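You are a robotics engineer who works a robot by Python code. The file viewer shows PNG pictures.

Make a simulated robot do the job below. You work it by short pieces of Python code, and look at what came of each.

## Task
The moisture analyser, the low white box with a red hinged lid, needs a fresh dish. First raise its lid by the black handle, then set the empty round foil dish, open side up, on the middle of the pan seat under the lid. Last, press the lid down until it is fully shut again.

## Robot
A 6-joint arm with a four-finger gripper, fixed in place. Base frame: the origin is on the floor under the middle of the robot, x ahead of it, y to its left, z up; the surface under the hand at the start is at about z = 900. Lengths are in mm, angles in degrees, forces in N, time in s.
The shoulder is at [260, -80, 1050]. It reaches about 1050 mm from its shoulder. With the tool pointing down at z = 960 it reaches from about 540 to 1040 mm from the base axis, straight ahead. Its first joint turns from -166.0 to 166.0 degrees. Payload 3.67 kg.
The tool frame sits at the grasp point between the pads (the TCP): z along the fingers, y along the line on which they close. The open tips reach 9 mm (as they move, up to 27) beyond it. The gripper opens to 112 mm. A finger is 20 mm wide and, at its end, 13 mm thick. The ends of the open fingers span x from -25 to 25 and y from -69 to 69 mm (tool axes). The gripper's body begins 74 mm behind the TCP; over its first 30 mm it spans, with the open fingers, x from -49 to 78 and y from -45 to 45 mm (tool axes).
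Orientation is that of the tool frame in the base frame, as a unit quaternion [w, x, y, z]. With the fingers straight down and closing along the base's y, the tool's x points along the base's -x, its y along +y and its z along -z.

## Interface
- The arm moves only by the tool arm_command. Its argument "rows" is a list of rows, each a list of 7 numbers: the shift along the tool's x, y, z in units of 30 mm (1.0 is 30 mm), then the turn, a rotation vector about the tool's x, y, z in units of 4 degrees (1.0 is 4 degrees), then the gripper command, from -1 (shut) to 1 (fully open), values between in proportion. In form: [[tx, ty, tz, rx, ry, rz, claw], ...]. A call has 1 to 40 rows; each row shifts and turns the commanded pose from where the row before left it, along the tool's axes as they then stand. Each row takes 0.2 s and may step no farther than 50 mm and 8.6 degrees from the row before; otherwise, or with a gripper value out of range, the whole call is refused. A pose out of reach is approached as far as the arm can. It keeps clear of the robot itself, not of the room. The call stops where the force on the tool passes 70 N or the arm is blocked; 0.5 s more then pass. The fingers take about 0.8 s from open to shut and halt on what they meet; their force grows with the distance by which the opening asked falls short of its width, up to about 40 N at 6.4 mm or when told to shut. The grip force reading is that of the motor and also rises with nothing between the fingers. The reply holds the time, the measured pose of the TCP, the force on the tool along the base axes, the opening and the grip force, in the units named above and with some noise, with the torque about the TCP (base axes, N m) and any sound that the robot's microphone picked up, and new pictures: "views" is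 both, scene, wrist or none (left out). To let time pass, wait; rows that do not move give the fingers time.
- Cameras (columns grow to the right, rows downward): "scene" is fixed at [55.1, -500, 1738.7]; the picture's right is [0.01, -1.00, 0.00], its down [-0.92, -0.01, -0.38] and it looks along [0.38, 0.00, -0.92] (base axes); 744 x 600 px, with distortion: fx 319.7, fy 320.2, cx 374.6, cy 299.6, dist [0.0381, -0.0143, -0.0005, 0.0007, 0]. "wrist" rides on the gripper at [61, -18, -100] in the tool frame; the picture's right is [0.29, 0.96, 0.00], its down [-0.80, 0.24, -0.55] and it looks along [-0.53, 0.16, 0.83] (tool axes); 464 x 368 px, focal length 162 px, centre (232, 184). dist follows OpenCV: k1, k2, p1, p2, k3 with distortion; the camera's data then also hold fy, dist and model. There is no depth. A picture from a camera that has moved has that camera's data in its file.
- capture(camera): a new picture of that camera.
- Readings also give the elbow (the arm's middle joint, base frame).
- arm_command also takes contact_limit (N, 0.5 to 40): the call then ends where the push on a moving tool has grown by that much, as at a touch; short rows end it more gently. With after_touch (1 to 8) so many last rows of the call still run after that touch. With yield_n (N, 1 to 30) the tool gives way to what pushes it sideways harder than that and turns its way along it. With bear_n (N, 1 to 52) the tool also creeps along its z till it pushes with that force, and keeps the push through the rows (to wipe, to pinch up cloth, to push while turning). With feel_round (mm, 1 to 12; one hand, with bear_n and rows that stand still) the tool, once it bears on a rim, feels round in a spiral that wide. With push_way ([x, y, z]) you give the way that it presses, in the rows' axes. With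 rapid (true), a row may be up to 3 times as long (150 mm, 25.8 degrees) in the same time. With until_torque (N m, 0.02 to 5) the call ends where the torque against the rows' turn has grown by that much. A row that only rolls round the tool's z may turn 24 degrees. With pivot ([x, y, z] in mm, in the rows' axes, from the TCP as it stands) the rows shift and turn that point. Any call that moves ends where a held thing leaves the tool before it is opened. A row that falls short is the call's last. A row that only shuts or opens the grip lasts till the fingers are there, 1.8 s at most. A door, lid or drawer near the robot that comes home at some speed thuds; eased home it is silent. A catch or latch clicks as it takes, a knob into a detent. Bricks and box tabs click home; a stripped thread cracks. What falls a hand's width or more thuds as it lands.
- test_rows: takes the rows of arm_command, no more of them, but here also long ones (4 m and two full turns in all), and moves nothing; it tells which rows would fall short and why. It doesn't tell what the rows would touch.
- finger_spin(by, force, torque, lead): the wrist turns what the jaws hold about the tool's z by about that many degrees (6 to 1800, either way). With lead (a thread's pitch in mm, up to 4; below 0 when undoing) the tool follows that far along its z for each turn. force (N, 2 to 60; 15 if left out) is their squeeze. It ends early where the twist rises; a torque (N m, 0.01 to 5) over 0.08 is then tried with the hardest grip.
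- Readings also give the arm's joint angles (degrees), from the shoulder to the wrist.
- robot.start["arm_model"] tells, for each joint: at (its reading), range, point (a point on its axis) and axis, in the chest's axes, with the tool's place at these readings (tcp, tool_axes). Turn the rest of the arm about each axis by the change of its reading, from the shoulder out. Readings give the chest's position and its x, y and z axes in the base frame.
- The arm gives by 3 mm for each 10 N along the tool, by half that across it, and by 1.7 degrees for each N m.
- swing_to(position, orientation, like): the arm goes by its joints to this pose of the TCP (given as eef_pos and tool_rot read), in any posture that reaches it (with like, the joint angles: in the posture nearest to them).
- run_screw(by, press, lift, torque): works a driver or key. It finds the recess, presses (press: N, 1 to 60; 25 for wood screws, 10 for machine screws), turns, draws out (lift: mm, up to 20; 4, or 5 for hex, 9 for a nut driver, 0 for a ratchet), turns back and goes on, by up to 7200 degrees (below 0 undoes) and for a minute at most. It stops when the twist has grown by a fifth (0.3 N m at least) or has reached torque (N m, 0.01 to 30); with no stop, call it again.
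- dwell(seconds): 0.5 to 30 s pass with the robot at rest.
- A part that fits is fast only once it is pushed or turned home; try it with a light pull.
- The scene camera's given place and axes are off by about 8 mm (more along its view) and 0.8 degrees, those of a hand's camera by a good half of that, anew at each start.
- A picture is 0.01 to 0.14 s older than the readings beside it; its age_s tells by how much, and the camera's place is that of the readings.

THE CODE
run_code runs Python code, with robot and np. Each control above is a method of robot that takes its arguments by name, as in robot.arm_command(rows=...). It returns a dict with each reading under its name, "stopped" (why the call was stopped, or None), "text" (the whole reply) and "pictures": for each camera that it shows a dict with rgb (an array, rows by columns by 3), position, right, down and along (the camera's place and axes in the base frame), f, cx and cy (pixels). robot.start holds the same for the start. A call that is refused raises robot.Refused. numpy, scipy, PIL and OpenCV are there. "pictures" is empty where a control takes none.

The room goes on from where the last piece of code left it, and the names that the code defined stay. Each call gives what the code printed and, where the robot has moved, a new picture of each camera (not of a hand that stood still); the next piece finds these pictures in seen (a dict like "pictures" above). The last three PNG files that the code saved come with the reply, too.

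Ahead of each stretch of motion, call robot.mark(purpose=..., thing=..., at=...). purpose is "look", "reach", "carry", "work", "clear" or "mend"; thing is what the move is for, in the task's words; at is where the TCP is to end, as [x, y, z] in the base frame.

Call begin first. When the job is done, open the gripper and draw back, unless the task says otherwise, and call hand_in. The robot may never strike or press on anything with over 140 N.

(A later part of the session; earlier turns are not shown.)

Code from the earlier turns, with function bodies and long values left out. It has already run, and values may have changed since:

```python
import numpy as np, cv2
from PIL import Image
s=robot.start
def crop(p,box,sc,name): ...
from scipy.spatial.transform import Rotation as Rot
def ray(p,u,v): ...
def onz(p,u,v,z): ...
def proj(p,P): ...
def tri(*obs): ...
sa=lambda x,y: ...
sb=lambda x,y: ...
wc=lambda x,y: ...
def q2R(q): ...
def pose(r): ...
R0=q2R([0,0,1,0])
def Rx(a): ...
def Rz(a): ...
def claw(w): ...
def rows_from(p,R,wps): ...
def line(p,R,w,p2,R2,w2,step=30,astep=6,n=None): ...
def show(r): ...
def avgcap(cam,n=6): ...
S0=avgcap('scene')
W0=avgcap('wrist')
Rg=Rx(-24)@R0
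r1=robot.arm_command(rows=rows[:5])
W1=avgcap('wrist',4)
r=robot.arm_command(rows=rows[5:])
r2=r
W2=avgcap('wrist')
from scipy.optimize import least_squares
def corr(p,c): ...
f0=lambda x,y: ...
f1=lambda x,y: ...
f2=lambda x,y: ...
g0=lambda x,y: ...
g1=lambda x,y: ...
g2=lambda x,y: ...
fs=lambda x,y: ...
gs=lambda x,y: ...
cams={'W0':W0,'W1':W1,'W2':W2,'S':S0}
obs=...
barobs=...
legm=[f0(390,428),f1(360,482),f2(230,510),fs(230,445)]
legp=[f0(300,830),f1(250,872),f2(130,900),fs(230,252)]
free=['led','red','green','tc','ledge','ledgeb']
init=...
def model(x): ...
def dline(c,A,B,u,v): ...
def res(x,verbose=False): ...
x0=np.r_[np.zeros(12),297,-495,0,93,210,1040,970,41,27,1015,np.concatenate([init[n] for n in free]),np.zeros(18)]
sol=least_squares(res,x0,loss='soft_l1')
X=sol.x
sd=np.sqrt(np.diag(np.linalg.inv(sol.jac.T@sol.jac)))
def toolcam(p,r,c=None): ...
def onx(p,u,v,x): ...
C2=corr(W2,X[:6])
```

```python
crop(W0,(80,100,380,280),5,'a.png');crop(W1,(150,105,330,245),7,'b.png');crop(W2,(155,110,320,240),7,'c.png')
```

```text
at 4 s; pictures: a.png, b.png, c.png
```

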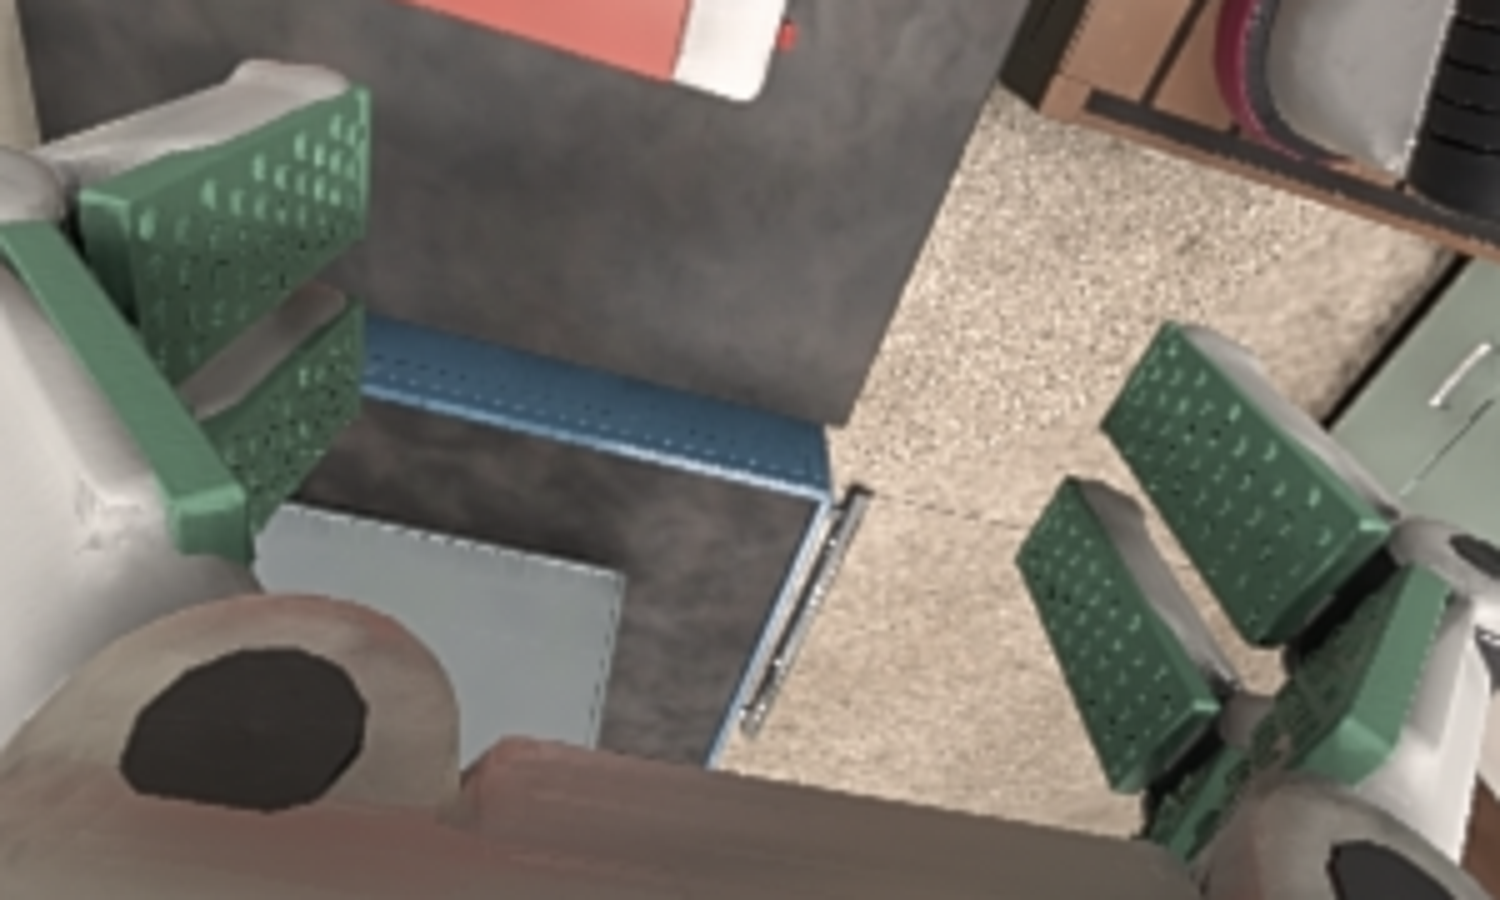

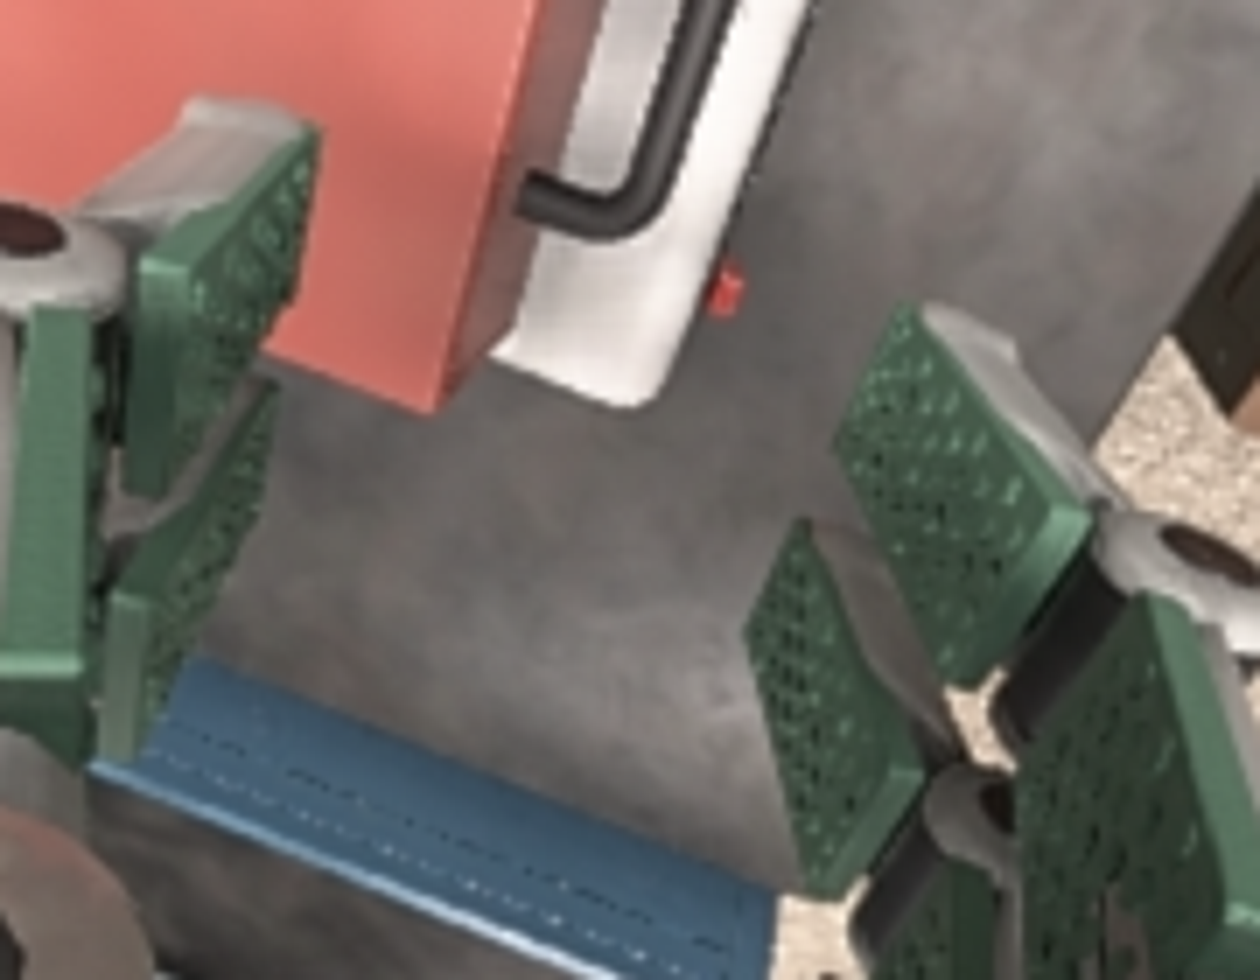

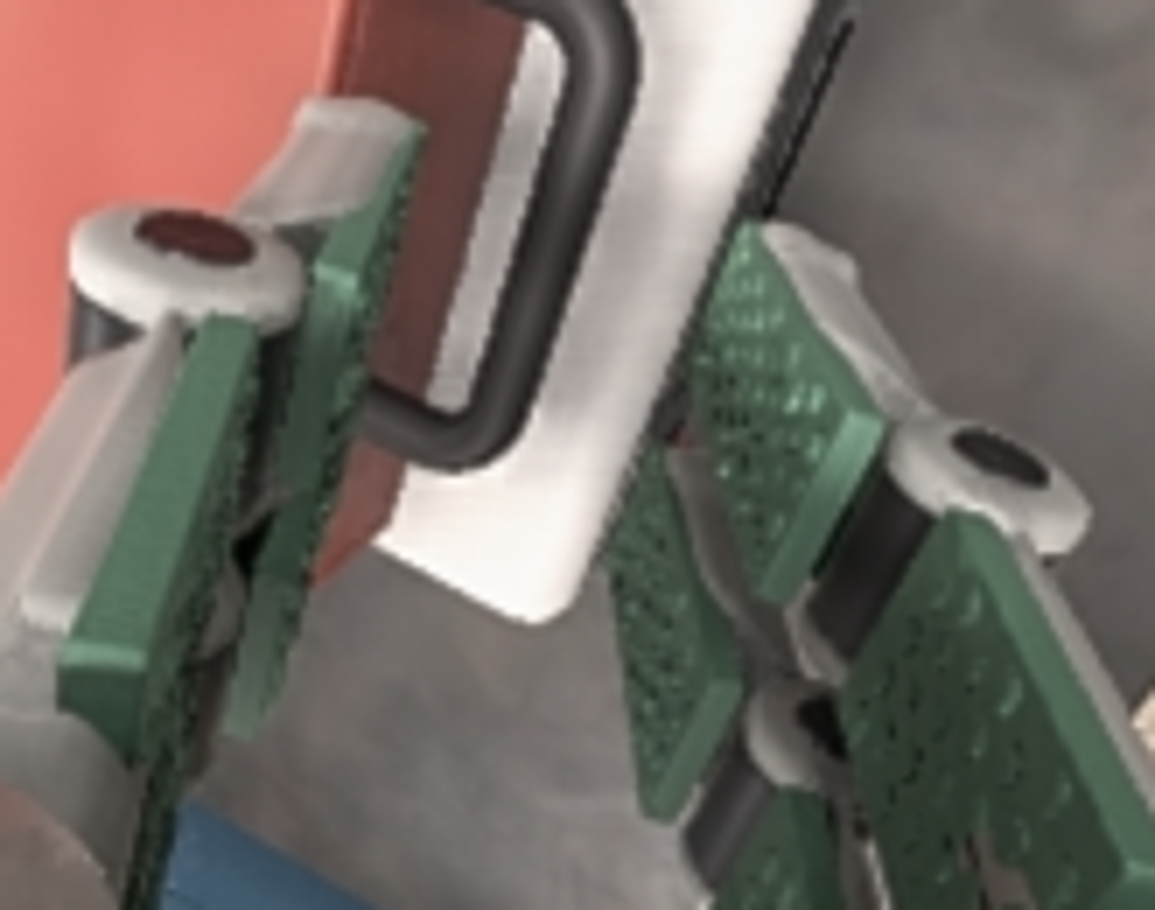

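```python
h0=lambda x,y:(80+x/5,100+y/5);h1=lambda x,y:(150+x/7,105+y/7);h2=lambda x,y:(155+x/7,110+y/7)
# (view, side, index of edge 0..3 from +x, tip(0)/heel(1), pixel)
fobs=[(0,-1,0,0,h0(370,88)),(0,-1,1,0,h0(366,236)),(0,-1,2,0,h0(363,301)),(0,-1,3,0,h0(360,412)),(0,1,0,0,h0(1165,321)),(0,1,1,0,h0(1101,425)),(0,1,2,0,h0(1067,476)),(0,1,3,0,h0(1016,557)),
(0,-1,0,1,h0(130,203)),(0,1,0,1,h0(1362,524)),(0,1,1,1,h0(1251,644)),(0,1,2,1,h0(1197,706)),(0,1,3,1,h0(1113,792)),
(1,-1,0,0,h1(322,126)),(1,-1,1,0,h1(295,298)),(1,-1,2,0,h1(280,380)),(1,-1,3,0,h1(260,512)),(1,1,0,0,h1(902,304)),(1,1,1,0,h1(832,444)),(1,1,2,0,h1(797,518)),(1,1,3,0,h1(742,630)),
(1,-1,0,1,h1(188,268)),(1,1,0,1,h1(1056,508)),(1,1,1,1,h1(942,688)),(1,1,2,1,h1(893,768)),(1,1,3,1,h1(808,895)),
(2,-1,0,0,h2(428,127)),(2,1,0,0,h2(742,218)),(2,-1,0,1,h2(360,274)),(2,1,0,1,h2(853,412)),(2,1,1,1,h2(757,598)),(2,1,2,1,h2(713,680)),(2,1,3,1,h2(645,820))]
RR=[s,r1,r2];WW=[W0,W1,W2]
def fres(c,y,verbose=False):
    xc,hw,L,dw=y[:4];zt=y[4:7];out=[]
    for v,sd_,i,hl,px in fobs:
        T=toolcam(WW[v],RR[v],c)
        P=np.array([[xc+hw,xc-hw,-xc+hw,-xc-hw][i],sd_*(RR[v]['width']+dw)/2,zt[v]-L*hl])+y[7+3*v:10+3*v]
        e=proj(T,P)[0]-px;out+=list(e/0.5)
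        if verbose:print(v,sd_,i,hl,e.round(1))
    return np.r_[out,dw/1.0,y[7:]/0.4]
y0=np.r_[15,10,33,0,9,20,25,np.zeros(9)]
so=least_squares(lambda z:np.r_[fres(z[:6],z[6:]),z[:3]/5,z[3:6]/1],np.r_[np.zeros(6),y0],loss='soft_l1');print(so.x.round(2));fres(so.x[:6],so.x[6:],True)
print(toolcam(W2,r2,so.x[:6])['position'])
n=len(X)
so2=least_squares(lambda z:np.r_[res(z[:n]),fres(z[:6],z[n:])],np.r_[X,y0],loss='soft_l1');X2=so2.x[:n]
print(so2.cost,sol.cost,so.cost);print(X2[:12].round(2),X2[12:22].round(1),so2.x[n:].round(1));print({k:v.round(1) for k,v in model(X2).items()})
```

```text
[ 0.3   4.88  2.69  1.06  0.35  0.45 14.99  9.7  46.82  3.01  9.61 25.07 26.38 -0.29 -0.31  0.    0.05 -0.02 -0.    0.25  0.33  0.  ]
0 -1 0 0 [0.  0.2]
0 -1 1 0 [-0.2 -1.1]
0 -1 2 0 [-0.1 -0.6]
0 -1 3 0 [-0.3 -1.1]
0 1 0 0 [-0.1 -0.2]
0 1 1 0 [-0.3 -0.1]
0 1 2 0 [ 0.2 -0.2]
0 1 3 0 [0.2 0.1]
0 -1 0 1 [0.6 0.4]
0 1 0 1 [ 0.3 -0.6]
0 1 1 1 [-0.4  0.9]
0 1 2 1 [-0.1  0.2]
0 1 3 1 [0.3 1.3]
1 -1 0 0 [-0.2  0.3]
1 -1 1 0 [-0.5 -0.2]
1 -1 2 0 [-0.3 -0.2]
1 -1 3 0 [-0.7  0.1]
1 1 0 0 [ 0.2 -0.3]
1 1 1 0 [0.5 0.2]
1 1 2 0 [ 0.8 -0.3]
1 1 3 0 [0.9 0.2]
1 -1 0 1 [1.9 0.7]
1 1 0 1 [-0.9 -0.5]
1 1 1 1 [-0.1 -0.5]
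1 1 2 1 [-0.3  0. ]
1 1 3 1 [0.3 1. ]
2 -1 0 0 [-1.1 -0.6]
2 1 0 0 [1.3 0.5]
2 -1 0 1 [1.4 0.4]
2 1 0 1 [-0.7 -0.6]
2 1 1 1 [-0.2 -0.4]
2 1 2 1 [-0.1  0.4]
2 1 3 1 [-0.2  0.3]
[  57.3520931   -16.26231193 -101.25482621]
52.21130931352427 13.07471370626429 33.62016130493423
[  0.46   1.04   6.     0.51   0.25   0.44   0.11 -11.9  -14.16  -0.16   0.37   0.7 ] [ 298.6 -496.4   -0.2   88.6  207.5 1063.   997.1   39.8   28.  1033.2] [15.1  9.8 46.7  3.5 14.2 30.  31.3 -0.1 -0.3  0.  -0.  -0.  -0.   0.2  0.3  0. ]
{'tfm': array([ 210. , -496.1, 1063. ]), 'tfp': array([ 387.2, -496.8, 1063. ]), 'tbp': array([ 386.4, -704.3, 1063. ]), 'tbm': array([ 209.2, -703.6, 1063. ]), 'bfm': array([ 210. , -496.1,  997.1]), 'bbm': array([ 209.2, -703.6,  997.1]), 'hrm': array([ 258.8, -496.3, 1033.2]), 'hrp': array([ 338.4, -496.6, 1033.2]), 'cm': array([ 258.9, -468.3, 1033.2]), 'cp': array([ 338.6, -468.6, 1033.2]), 'led': array([ 224.1, -470.5,  997.5]), 'red': array([ 367.3, -444.2,  955. ]), 'green': array([ 232.7, -447. ,  959.6]), 'tc': array([ 638.6, -307.2,  900.8]), 'ledge': array([ 619.4, -888.4, 1045.2]), 'ledgeb': array([ 627.2, -893.7,  900.8])}
at 4 s; pictures: none, as the robot has not moved
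```

```python
def tot(z):
    return np.r_[res(z[:n]),fres(z[:6],z[n:]),(z[n+4]-9)/0.4,(z[n+6]-26.3)/0.5]
so2=least_squares(tot,np.r_[X,y0],loss='soft_l1');X2=so2.x[:n]
print(so2.cost);print(X2[:12].round(2),X2[12:22].round(1),so2.x[n:].round(1));print({k:v.round(1) for k,v in model(X2).items()});print(X2[-18:].round(2))
CW=X2[:6];CS=X2[6:12]
P=model(X2);bar=(P['cm']+P['cp'])/2
pp,R=pose(r2);print('bar',bar,'in tool',R.T@(bar-pp))
# forward kinematics for comparison
am=s['arm_model']
def fk(q,rr=s):
    T=np.eye(4)
    for a0,a,pt,ax in zip(am['at'],q,am['point'],am['axis']):
        if np.linalg.norm(ax)<.5:continue
        M=np.eye(4);M[:3,:3]=Rot.from_rotvec(np.array(ax)/np.linalg.norm(ax)*np.radians(a-a0)).as_matrix();M[:3,3]=np.array(pt)-M[:3,:3]@pt;T=T@M
    A=np.array(rr['chest axes']).T
    return np.array(rr['chest position'])+A@(T[:3,:3]@am['tcp']+T[:3,3])
for rr in RR:print(fk(rr['joint angles']).round(1),rr['eef_pos'])
print([robot.capture(camera='wrist').get('eef_pos') for i in range(3)])
```

```text
53.172968725982436
[  0.25   3.62   2.14   0.44   0.33   0.46  -0.32 -13.1  -20.62  -0.12   0.31   0.7 ] [ 299.  -495.4   -0.2   89.1  208.4 1066.   999.5   40.1   28.2 1036.1] [15.1  9.8 46.5  3.2  9.1 24.9 26.3 -0.1 -0.3  0.1  0.  -0.   0.   0.2  0.3 -0. ]
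{'tfm': array([ 209.9, -495. , 1066. ]), 'tfp': array([ 388.1, -495.7, 1066. ]), 'tbp': array([ 387.3, -704.1, 1066. ]), 'tbm': array([ 209.2, -703.5, 1066. ]), 'bfm': array([ 209.9, -495. ,  999.5]), 'bbm': array([ 209.2, -703.5,  999.5]), 'hrm': array([ 259. , -495.2, 1036.1]), 'hrp': array([ 339.1, -495.5, 1036.1]), 'cm': array([ 259.1, -467. , 1036.1]), 'cp': array([ 339.2, -467.3, 1036.1]), 'led': array([ 224.1, -469.3, 1000. ]), 'red': array([ 368.1, -442.6,  957.6]), 'green': array([ 232.8, -445.5,  961.9]), 'tc': array([ 641.8, -304.4,  901.9]), 'ledge': array([ 621.9, -889.3, 1047.7]), 'ledgeb': array([ 630.3, -894.9,  902. ])}
[ 0.21  0.04  0.23 -0.03 -0.02  0.09  0.12  0.12 -0.13 -0.06  0.05  0.03 -0.21 -0.51  0.18 -0.03 -0.04 -0.16]
bar [ 299.12069712 -467.1959618  1036.10779581] in tool [-4.8700313   3.92037612 79.36144941]
[ 365.7 -462.6 1355.4] [367.1, -463.8, 1353.8]
[ 321.5 -446.1 1201.5] [322.8, -446.8, 1199.5]
[ 293.5 -438.  1112.5] [294.2, -438.5, 1110.2]
[None, None, None]
at 4 s; pictures: none, as the robot has not moved
```

```python
bar=np.array([299,-467.4,1035.6])
def go(r,p2,R2,w2,w=None,step=30,astep=6,n=None,**kw):
    p,R=pose(r);w=r['width'] if w is None else w
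    out=robot.arm_command(rows=rows_from(p,R,line(p,R,w,p2,R2,w2,step,astep,n)),**kw);show(out);return out
tg=bar-40*Rg[:,2]+1.0*Rg[:,1]
robot.mark(purpose='reach',thing='black handle of the lid',at=(bar-13*Rg[:,2]).round(1).tolist())
r=go(r,tg,Rg,20,w=20,n=3);r3=r;print(tg)
W3=avgcap('wrist');S3=avgcap('scene')
from PIL import ImageDraw
def overlay(p,c,box,sc,name,polys):
    q=corr(p,c);im=Image.fromarray(p['rgb']).crop(box);im=im.resize((im.width*sc,im.height*sc),Image.BICUBIC);d=ImageDraw.Draw(im)
    for pl in polys:
        uv=(proj(q,np.array(pl))-box[:2])*sc
        if len(uv)==1:d.ellipse([*(uv[0]-3),*(uv[0]+3)],outline='cyan')
        else:d.line([tuple(a) for a in uv],fill='cyan',width=1)
    im.save(name)
pl=[[P['hrm'],P['cm'],P['cp'],P['hrp']],[P['bfm'],P['tfm'],P['tfp'],P['tbp'],P['tbm'],P['tfm']],[P['led']]]
overlay(W3,CW,(130,0,340,260),5,'a.png',pl)
im=Image.fromarray(np.clip((S0['rgb'].astype(float)-150)*2.5,0,255).astype(np.uint8)).crop((445,280,495,385)).resize((500,1050),Image.BICUBIC);im.save('b.png')
```

```text
{'stopped': None, 'time_s': 4.6, 'eef_pos': [298.2, -448.0, 1071.2], 'tool_rot': [-0.002, 0.003, 0.978, -0.207], 'ft_force': [-0.2, 0.9, 0.4], 'moment': [0.01, 0.03, 0.05], 'width': 20.1, 'grip_force': 0.0, 'joint angles': [68.1, -14.8, 0.0, 142.4, -17.4, 31.3, -54.6]}
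[ 299.         -450.21698882 1071.73508166]
wrist [[237.4, -422.7, 1169.1], [237.4, -422.7, 1169.1], [237.4, -422.7, 1169.1]]
scene [[55.1, -500.0, 1738.7], [55.1, -500.0, 1738.7], [55.1, -500.0, 1738.7]]
at 5 s; pictures: scene, wrist, a.png, b.png
```

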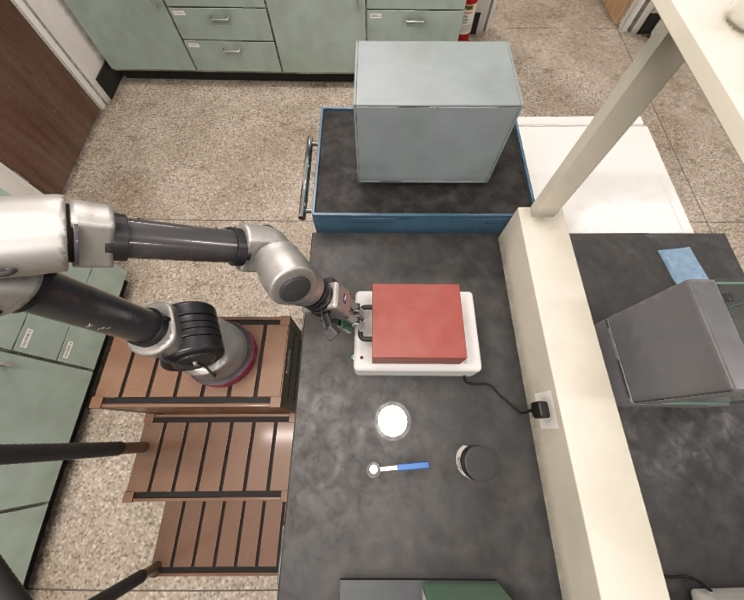

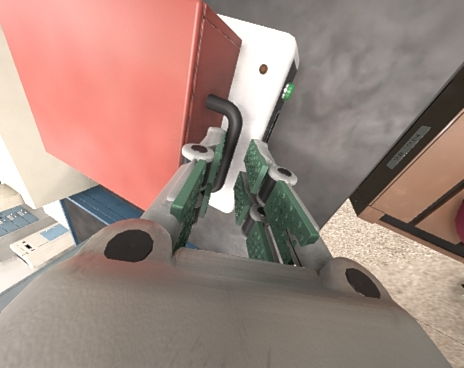

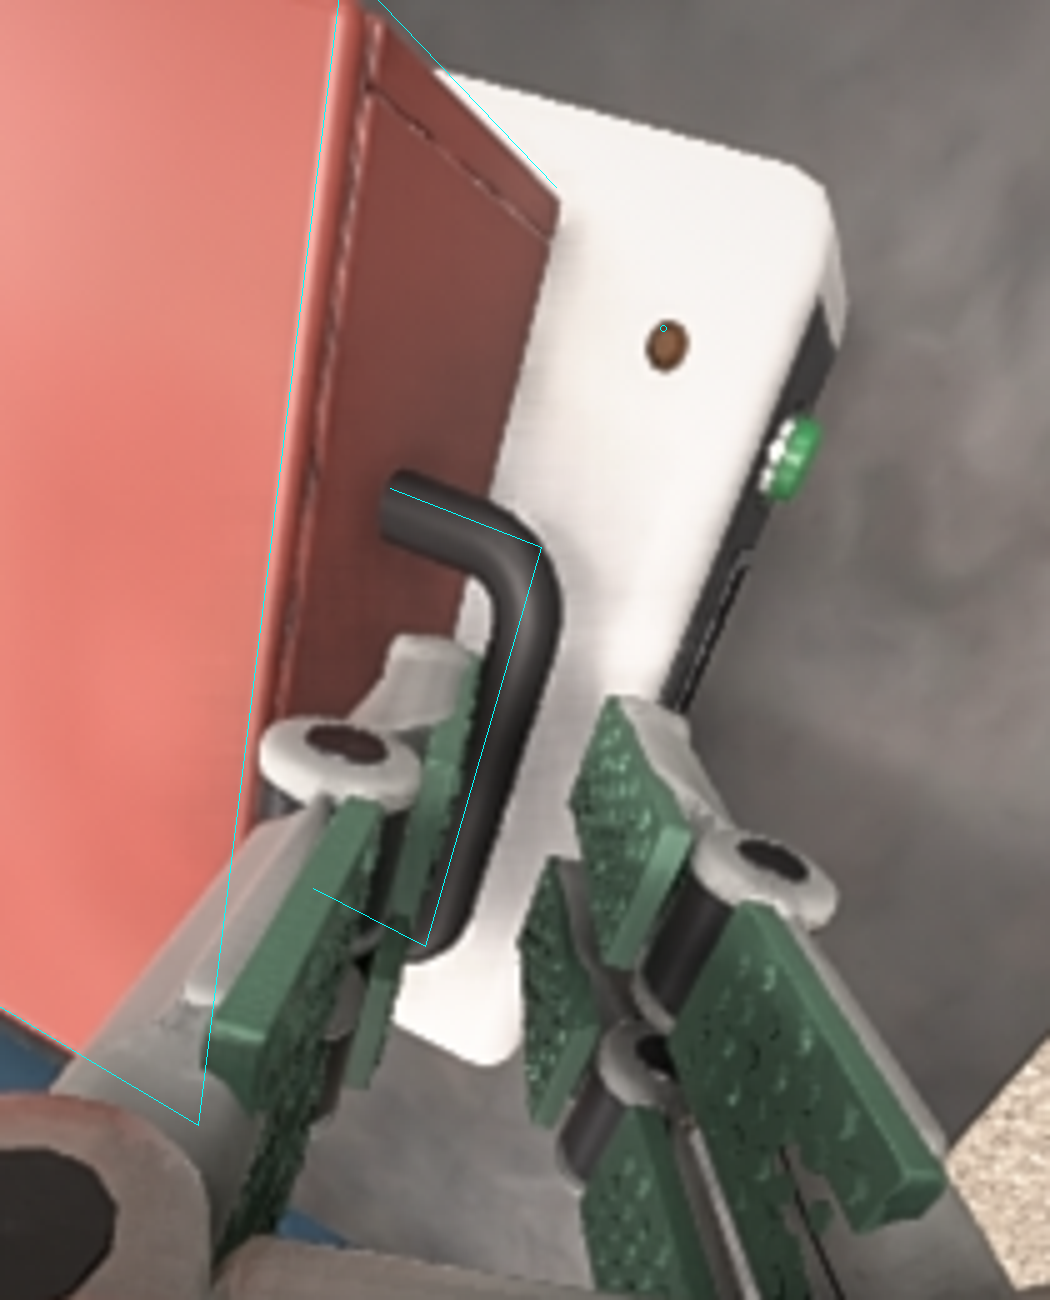

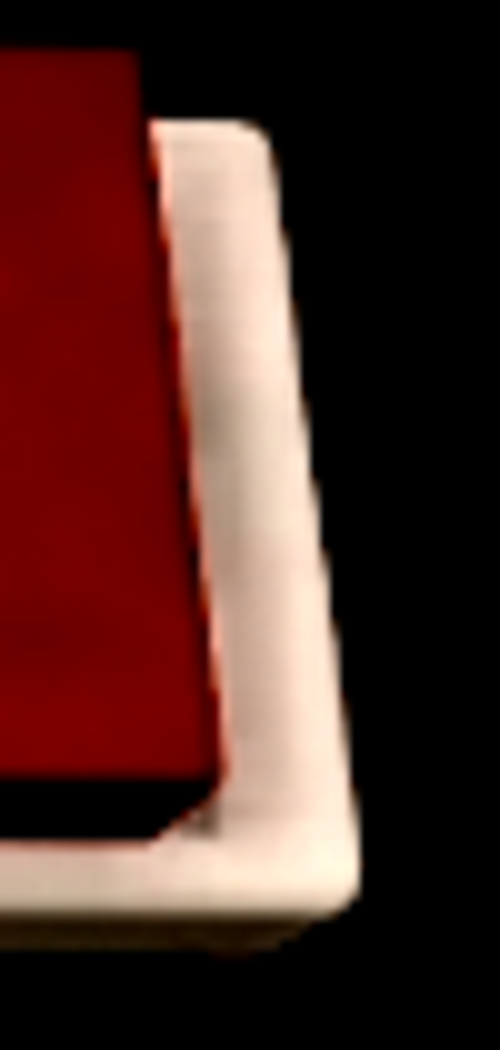

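```python
f3=lambda x,y:('W3',130+x/5,y/5)
cams={'W0':W0,'W1':W1,'W2':W2,'W3':W3,'S':S0}
obs['bfm'].append(f3(561,203));obs['led'].append(f3(667,345));obs['green'].append(f3(793,457));obs['hrm'].append(f3(394,506));obs['tbp'].append(('W3',45.5,152))
barobs+=[f3(525,640),f3(507,710)];legm+=[f3(450,527)]
def res(x,verbose=False):
    P=model(x);n0=22+3*len(free)
    C={k:corr(p,x[6:12] if k=='S' else x[0:6]+x[n0+6*i:n0+6*i+6]) for i,(k,p) in enumerate(cams.items())}
    out=[]
    for n,ol in obs.items():
        for c,u,v in ol:
            e=proj(C[c],P[n])[0]-[u,v];out+=list(e/0.4)
            if verbose and abs(e).max()>.5:print(n,c,e.round(1))
    for ol,A,B in[(barobs,'cm','cp'),(legm,'hrm','cm'),(legp,'hrp','cp')]:
        for c,u,v in ol:
            e=dline(C[c],P[A],P[B],u,v);out.append(e/0.4)
            if verbose and abs(e)>.5:print(A,B,c,round(e,1))
    out+=list(x[0:3]/3)+list(x[3:6]/0.45)+list(x[6:9]/[6,6,12])+list(x[9:12]/0.6)
    out+=list(x[n0:]/np.tile([1,1,1,.25,.25,.25],len(cams)-1))
    out+=[(P['tc'][2]-900)/4,(P['ledgeb'][2]-P['tc'][2])/1]
    return np.array(out)
n=len(X2)+6
so3=least_squares(tot,np.r_[X2,np.zeros(6),so2.x[len(X2):]],loss='soft_l1');X3=so3.x[:n];res(X3,True)
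print(so3.cost);print(X3[:12].round(2),X3[12:22].round(1));print(X3[-24:].reshape(4,6).round(2))
P=model(X3);bar=(P['cm']+P['cp'])/2;CW=X3[:6];CS=X3[6:12]
def intool(Pw,W,rr,cfull,cmount):
    q=corr(W,cfull);M=np.stack([q['right'],q['down'],q['along']],1);pc=M.T@(Pw-q['position'])
    T=toolcam(W,rr,cmount);return T['position']+np.stack([T['right'],T['down'],T['along']],1)@pc
print(bar,intool(bar,W3,r3,CW+X3[-6:],CW),intool(bar,W3,r3,CW+X3[-6:],so.x[:6]))
for W,rr in zip(WW+[W3],RR+[r3]):
    T=toolcam(W,rr);print(T['position'].round(1),T['along'].round(4),T['right'].round(4))
T=toolcam(W3,r3,CW);print(onx(T,130+483/5,657/5,24.8),onx(T,130+610/5,697/5,24.8),onx(T,130+346/5,742/5,25),onx(T,130+773/5,860/5,25))
```

```text
tbp S [ 0.  -0.5]
hrm W1 [-0.5 -0.1]
hrp W1 [-0.8 -0.2]
hrm cm W0 -0.5
56.85559730092166
[  0.25   3.61   2.26   0.44   0.33   0.47  -0.3  -14.69 -21.11  -0.15   0.26   0.66] [ 300.  -494.8   -0.2   89.1  208.4 1066.   999.6   40.    28.4 1036.4]
[[ 0.25  0.21  0.31 -0.14  0.    0.11]
 [ 0.15  0.25 -0.25 -0.26  0.11  0.03]
 [ 0.12  0.05  0.46 -0.13 -0.04 -0.25]
 [-0.38 -1.28 -0.17  0.03 -0.15  0.06]]
[ 300.05275529 -466.4750927  1036.37510943] [-3.05156624 -1.69438258 38.71985891] [-2.8430072  -1.66449523 39.02570465]
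[ 62.6 -18.8 -99.7] [-0.5306  0.1593  0.8325] [0.2882 0.9576 0.0005]
[  62.9  -18.6 -100.4] [-0.5301  0.1582  0.8331] [0.2884 0.9575 0.0017]
[  62.6  -18.1 -100.8] [-0.5311  0.1578  0.8325] [0.2869 0.958  0.0014]
[ 61.2 -16.8 -99.4] [-0.5313  0.16    0.8319] [0.2892 0.9573 0.0006]
[24.8 -8.8 21.4] [24.8 11.1 20.3] [ 25.  -21.9 -23.2] [ 25.   24.4 -23.7]
at 5 s; pictures: none, as the robot has not moved
```

```python
c20=claw(20)
r=robot.arm_command(rows=[[-2.5/30,-2/30,6/30,0,0,0,c20],[0,0,10/30,0,0,0,c20],[0,0,10.3/30,0,0,0,c20]],contact_limit=6);show(r)
if not r['stopped']:
    r=robot.arm_command(rows=[[0,0,0,0,0,0,-1],[0,0,0,0,0,0,-1]]);print(r['text'])
r4=r
W4=avgcap('wrist',4);S4=avgcap('scene',4)
overlay(W4,CW,(130,0,340,260),5,'a.png',[[P['hrm'],P['cm'],P['cp'],P['hrp']],[P['led']]])
```

```text
{'stopped': None, 'time_s': 6.3, 'eef_pos': [301.9, -458.9, 1047.6], 'tool_rot': [-0.001, 0.003, 0.978, -0.207], 'ft_force': [0.5, 1.0, 0.3], 'moment': [0.02, -0.03, -0.02], 'width': 20.1, 'grip_force': 0.0, 'joint angles': [68.4, -11.1, 0.0, 143.8, -20.1, 26.3, -51.6]}
time_s: 7.5
eef_pos: [301.5, -461.6, 1049.9]
tool_rot: [-0.001, -0.007, 0.978, -0.21]
ft_force: [-2.2, -7.8, 3.0]
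mean force: [-2.01, -6.09, 2.01]
moment: [-0.09, 0.12, 0.63]
width: 11.9
grip_force: 39.7
joint angles: [68.7, -11.1, 0.0, 143.6, -19.8, 26.0, -53.2]
elbow: [244.0, -40.8, 1473.5]
joints allow a turn about the tool's z of: [220.0, -120.0]
chest position: [261.8, -1.2, 1049.5]
chest axes: [[1.0, 0.0, -0.0009], [0.0, 1.0, 0.0012], [0.0009, -0.0012, 1.0]]
wrist [[241.6, -438.5, 1148.3], [241.6, -438.5, 1148.3], [241.6, -438.5, 1148.3]]
scene [[55.1, -500.0, 1738.7], [55.1, -500.0, 1738.7], [55.1, -500.0, 1738.7]]
at 7 s; pictures: scene, wrist, a.png
```

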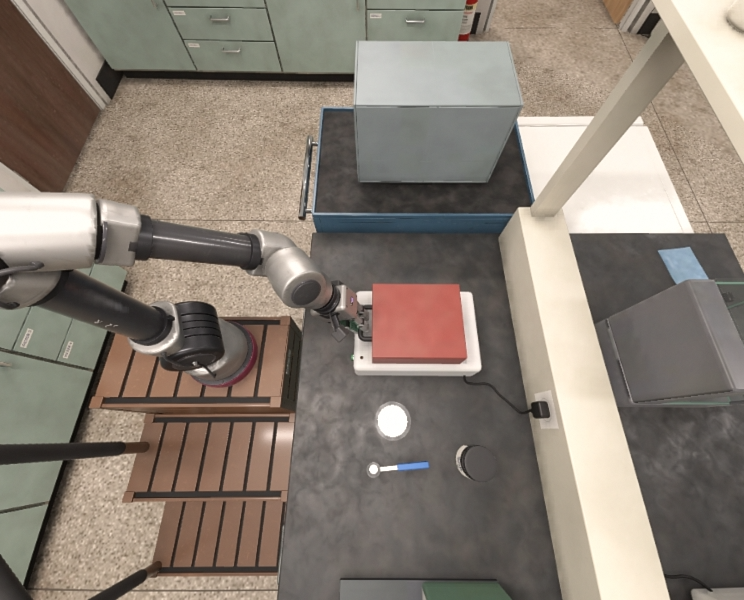

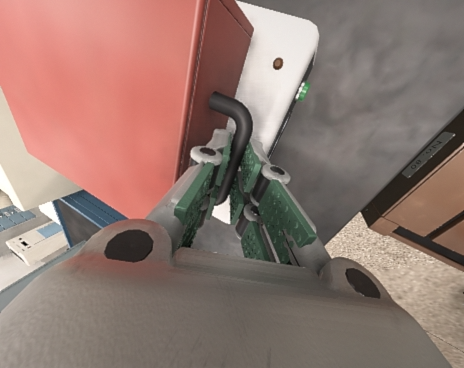

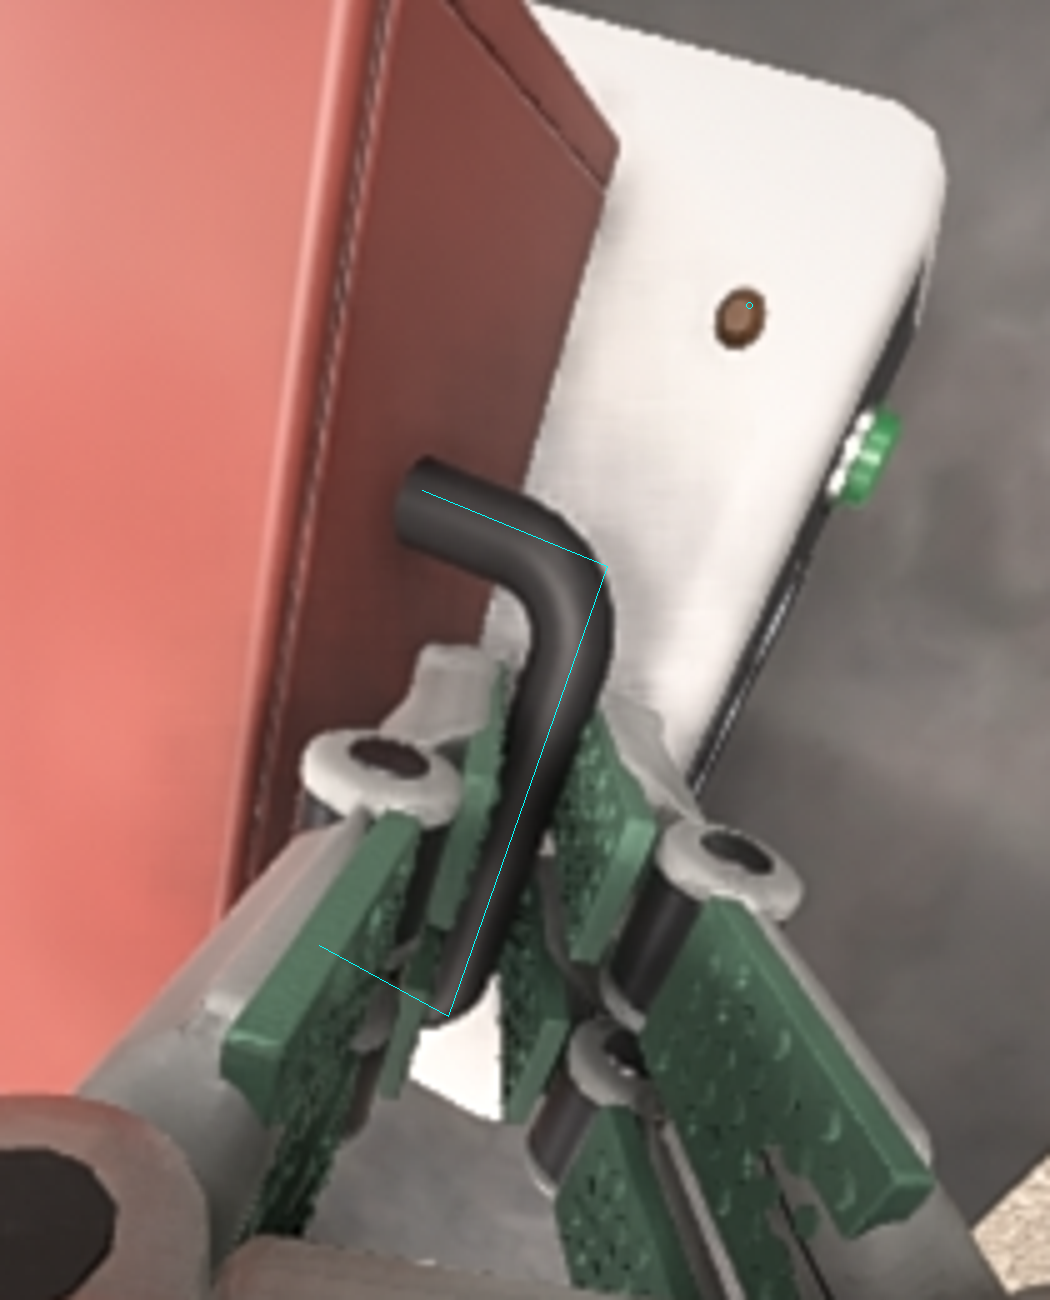

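```python
robot.mark(purpose='work',thing='red hinged lid, raised by its black handle',at=[301,-740,1250])
p,R=pose(r)
d=np.array([0,-0.12,1]);d/=np.linalg.norm(d);t=R.T@d*11/30
r=robot.arm_command(rows=[[*t,0,0,0,-1]]*8,yield_n=4);print(r['text']);r5=r
W5=avgcap('wrist',4);S5=avgcap('scene',6)
crop(W5,(100,0,340,260),4,'a.png');crop(S5,(330,255,510,395),6,'b.png')
```

```text
time_s: 9.5
eef_pos: [302.5, -486.7, 1128.5]
tool_rot: [0.0, -0.007, 0.991, -0.135]
ft_force: [1.0, -19.8, -14.5]
moment: [-0.14, -0.25, -0.12]
width: 11.4
grip_force: 39.7
joint angles: [71.8, -8.7, 0.0, 123.9, -6.1, 50.0, -69.4]
elbow: [250.3, -56.3, 1475.7]
joints allow a turn about the tool's z of: [240.0, -100.0]
chest position: [261.2, -3.7, 1048.8]
chest axes: [[1.0, 0.0001, -0.0013], [-0.0001, 1.0, 0.0028], [0.0013, -0.0028, 1.0]]
wrist [[239.8, -480.1, 1229.4], [239.8, -480.1, 1229.4], [239.8, -480.1, 1229.4]]
scene [[55.1, -500.0, 1738.7], [55.1, -500.0, 1738.7], [55.1, -500.0, 1738.7]]
at 10 s; pictures: scene, wrist, a.png, b.png
```

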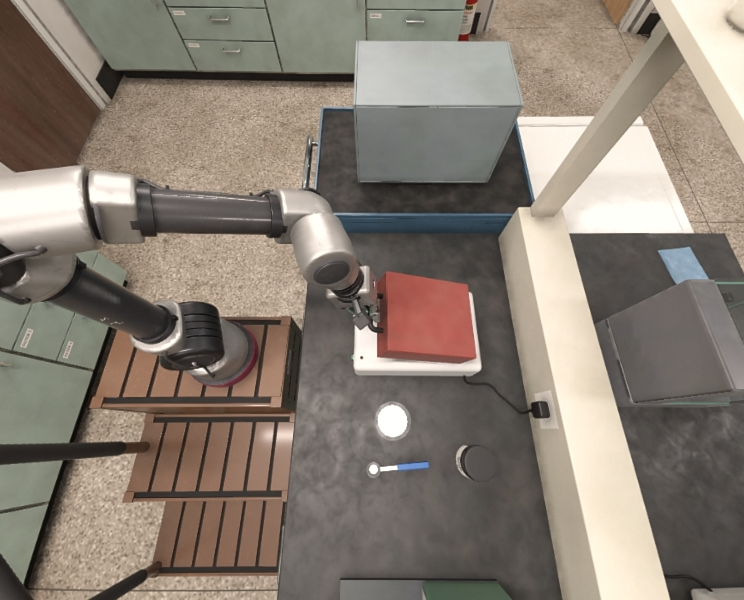

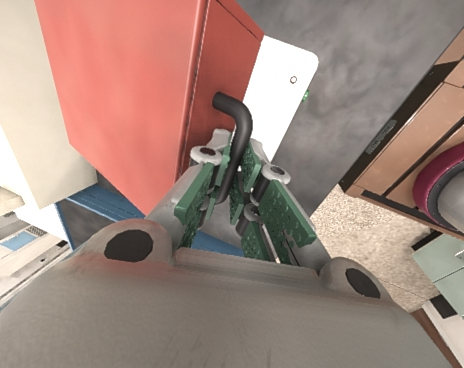

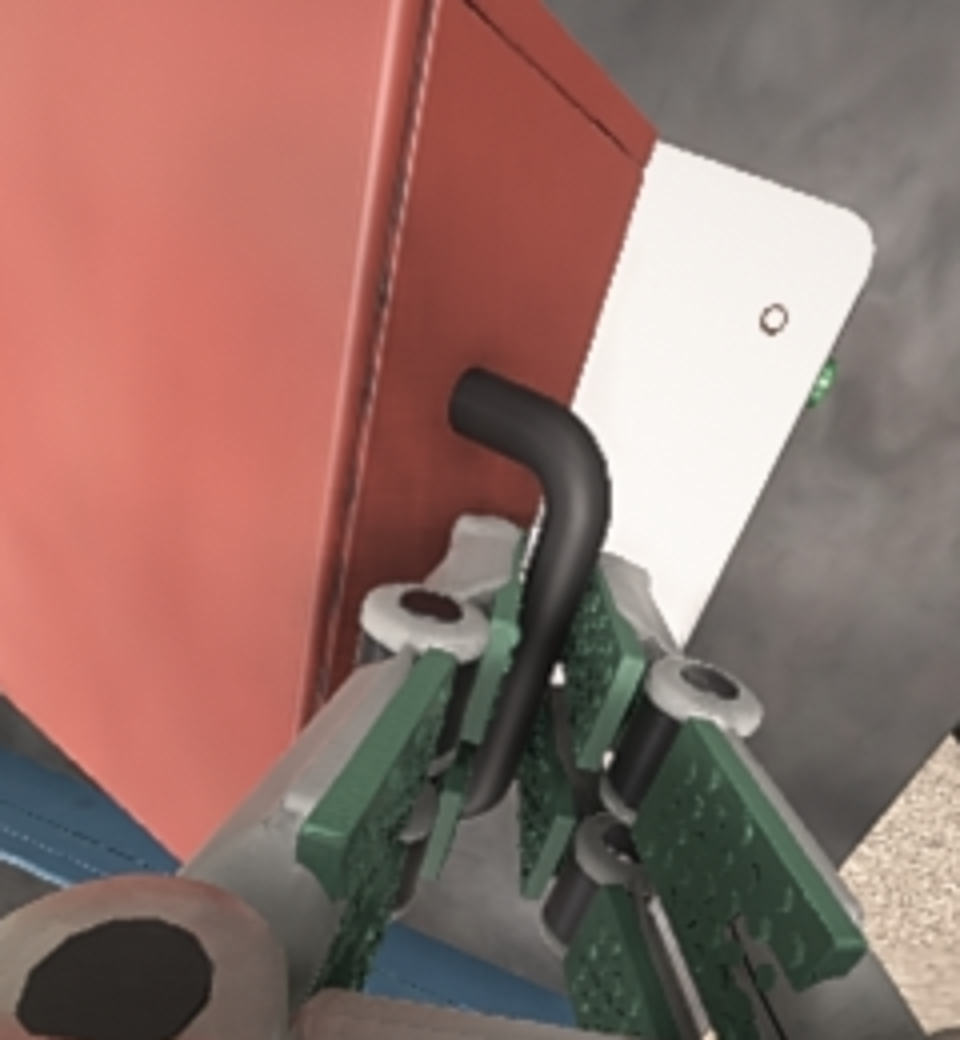

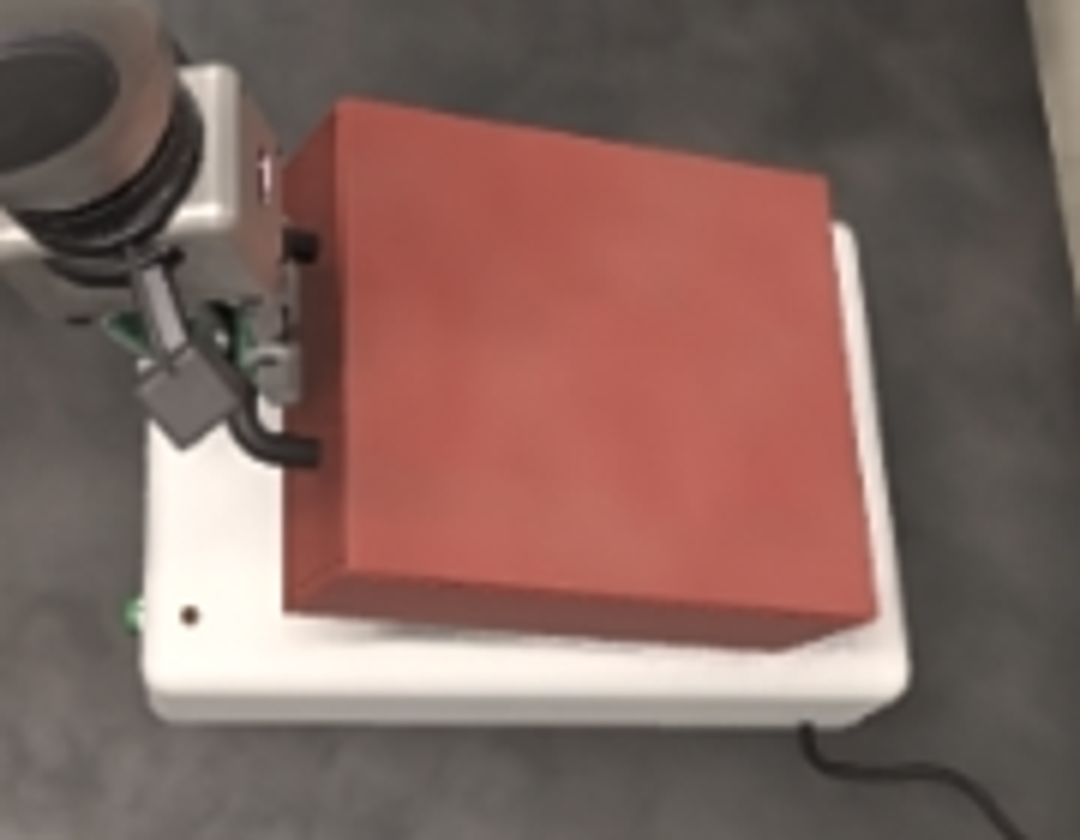

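```python
k5=lambda x,y:np.array([330+x/6,255+y/6])
lo={'tfm':k5(345,570),'tfp':k5(337,97),'tbp':k5(827,178),'tbm':k5(878,617),'bfm':k5(283,611),'bbm':k5(780,652),'hrm':k5(317,453)}
SC=corr(S0,CS)
def rotl(Pt,hy,hz,a):
    H=np.array([300,hy,hz]);return H+Rx(a)@(Pt-H)
f=lambda z:np.concatenate([proj(SC,rotl(P[k],*z))[0]-v for k,v in lo.items()])
sh=least_squares(f,[-704,1000,20]);print(sh.x,f(sh.x).round(1),np.sqrt(np.diag(np.linalg.inv(sh.jac.T@sh.jac)))*.3)
for rr in(r4,r5):
    p,R=pose(rr);b=p+12.5*R[:,2];v=b-[300,*sh.x[:2]];print(b,np.hypot(v[1],v[2]),np.degrees(np.arctan2(v[2],v[1])),Rot.from_matrix(R@R0.T).as_rotvec(degrees=True))
print(bar,rotl(bar,*sh.x))
H=np.array([302,*sh.x[:2]]);rad=np.hypot(*(bar-H)[1:]);a0=np.degrees(np.arctan2(bar[2]-H[2],bar[1]-H[1]));print(rad,a0)
def arcpose(a,tilt,dep=12.5,rad_=None):
    b=H+Rx(a+a0)@np.array([0,rad_ or rad,0]);R=Rz(0.6)@Rx(tilt)@R0
    return b-dep*R[:,2],R
p,R=pose(r)
for tl in[0,-5,-10]:
    wps=[(*arcpose(a,np.interp(a,[19,45],[-15.5,tl])),0) for a in np.arange(25,116,5)]
    print(tl,robot.test_rows(rows=rows_from(p,R,wps))['text'])
```

```text
[-707.48552198 1003.71403929   18.88123746] [ 0.3  0.3  0.4 -0.  -0.2 -0.5  0.3  0.1 -0.3  0.3 -0.2 -0.2 -0.4  0.3] [2.44304225 1.27964815 0.23718942]
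[ 301.51229221 -466.73142168 1038.50182644] 243.25444897732908 8.222052109259689 [-24.23711454   0.11541483   0.80790382]
[ 302.52361662 -490.04343808 1116.45546331] 244.93200799652826 27.406262312394446 [-15.51459763   0.           0.80446062]
[ 300.05275529 -466.4750927  1036.37510943] [ 300.05275529 -490.01290127 1112.61046607]
243.21342998268838 7.7175514531347655
0 would fall short: row 15, 16, 17, 18, 19 (row 15: joint 5 at its end (1 is at the shoulder); short by 6.0 mm and 0.0 degrees; no clear posture reaches the last pose from here; it does with the tool turned by [-30.0, -1.0, 0.0] degrees about the base axes)
-5 would fall short: row 17, 18, 19 (row 17: the arm is stretched; short by 21.0 mm and 0.0 degrees; no clear posture reaches the last pose from here; it does with the tool turned by [-30.0, -1.0, 0.0] degrees about the base axes)
-10 would fall short: row 18, 19 (row 18: the arm is stretched; short by 9.0 mm and 0.0 degrees; no clear posture reaches the last pose from here; it does with the tool turned by [-30.0, -1.0, 0.0] degrees about the base axes)
at 10 s; pictures: scene, wrist
```

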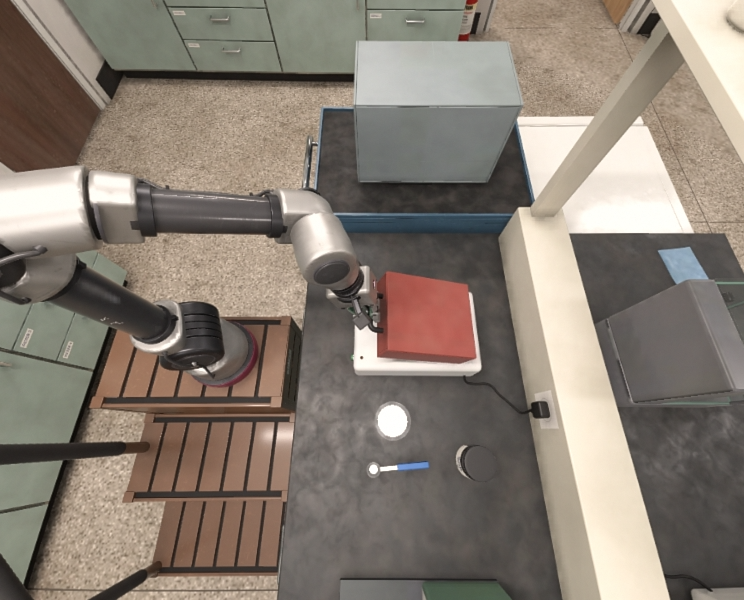

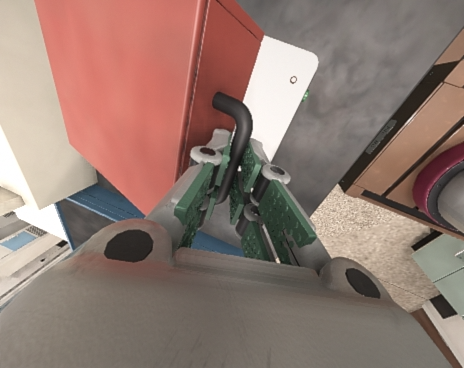

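```python
H=np.array([302.3,-705.5,1002.5]);b4=np.array([302,-467.0,1038.0]);rad=np.hypot(*(b4-H)[1:]);a0=np.degrees(np.arctan2(b4[2]-H[2],b4[1]-H[1]));print(rad,a0)
def cmdpose(rr):
    p,R=pose(rr);F=R.T@np.array(rr.get('mean force',rr['ft_force']));return p-R@(F*[.15,.15,.3]),R
def lidstate(rr,dep=12.5):
    p,R=pose(rr);v=p+dep*R[:,2]-H;a=np.arctan2(v[2],v[1]);F=np.array(rr.get('mean force',rr['ft_force']))
    print('angle %.1f rad %.1f Frad %.1f Ftan %.1f'%(np.degrees(a)-a0,np.hypot(v[1],v[2]),F[1]*np.cos(a)+F[2]*np.sin(a),-F[1]*np.sin(a)+F[2]*np.cos(a)),Rot.from_matrix(R@R0.T).as_rotvec(degrees=True).round(1));return np.degrees(a)-a0
lidstate(r)
p,R=cmdpose(r)
wps=[(*arcpose(a,np.interp(a,[19,40],[-15.5,-10]),rad_=rad-0.5),0) for a in np.arange(23,64,4)]
r=robot.arm_command(rows=rows_from(p,R,wps));print(r['text']);lidstate(r);r6=r
W6=avgcap('wrist',4);S6=avgcap('scene',6)
crop(W6,(100,0,400,260),4,'a.png');crop(S6,(330,235,530,395),6,'b.png')
```

```text
241.12755960279614 8.466144128618986
angle 19.4 rad 243.7 Frad -24.3 Ftan -3.6 [-15.5   0.    0.8]
time_s: 12.1
eef_pos: [303.5, -626.6, 1245.4]
tool_rot: [-0.005, -0.004, 0.997, -0.079]
ft_force: [-0.8, 5.6, 5.3]
moment: [0.26, -0.02, -0.45]
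width: 11.4
grip_force: 39.8
joint angles: [77.4, 12.0, 0.0, 80.9, -2.5, 78.3, -77.5]
elbow: [286.6, -206.7, 1456.8]
joints allow a turn about the tool's z of: [250.0, -90.0]
chest position: [261.3, -1.5, 1050.0]
chest axes: [[1.0, 0.0002, -0.001], [-0.0002, 1.0, 0.0009], [0.001, -0.0009, 1.0]]
angle 63.1 rad 243.1 Frad 6.8 Ftan -3.6 [-9.1  0.6  0.5]
wrist [[242.0, -629.2, 1346.9], [242.0, -629.2, 1346.9], [242.0, -629.2, 1346.9]]
scene [[55.1, -500.0, 1738.7], [55.1, -500.0, 1738.7], [55.1, -500.0, 1738.7]]
at 12 s; pictures: scene, wrist, a.png, b.png
```

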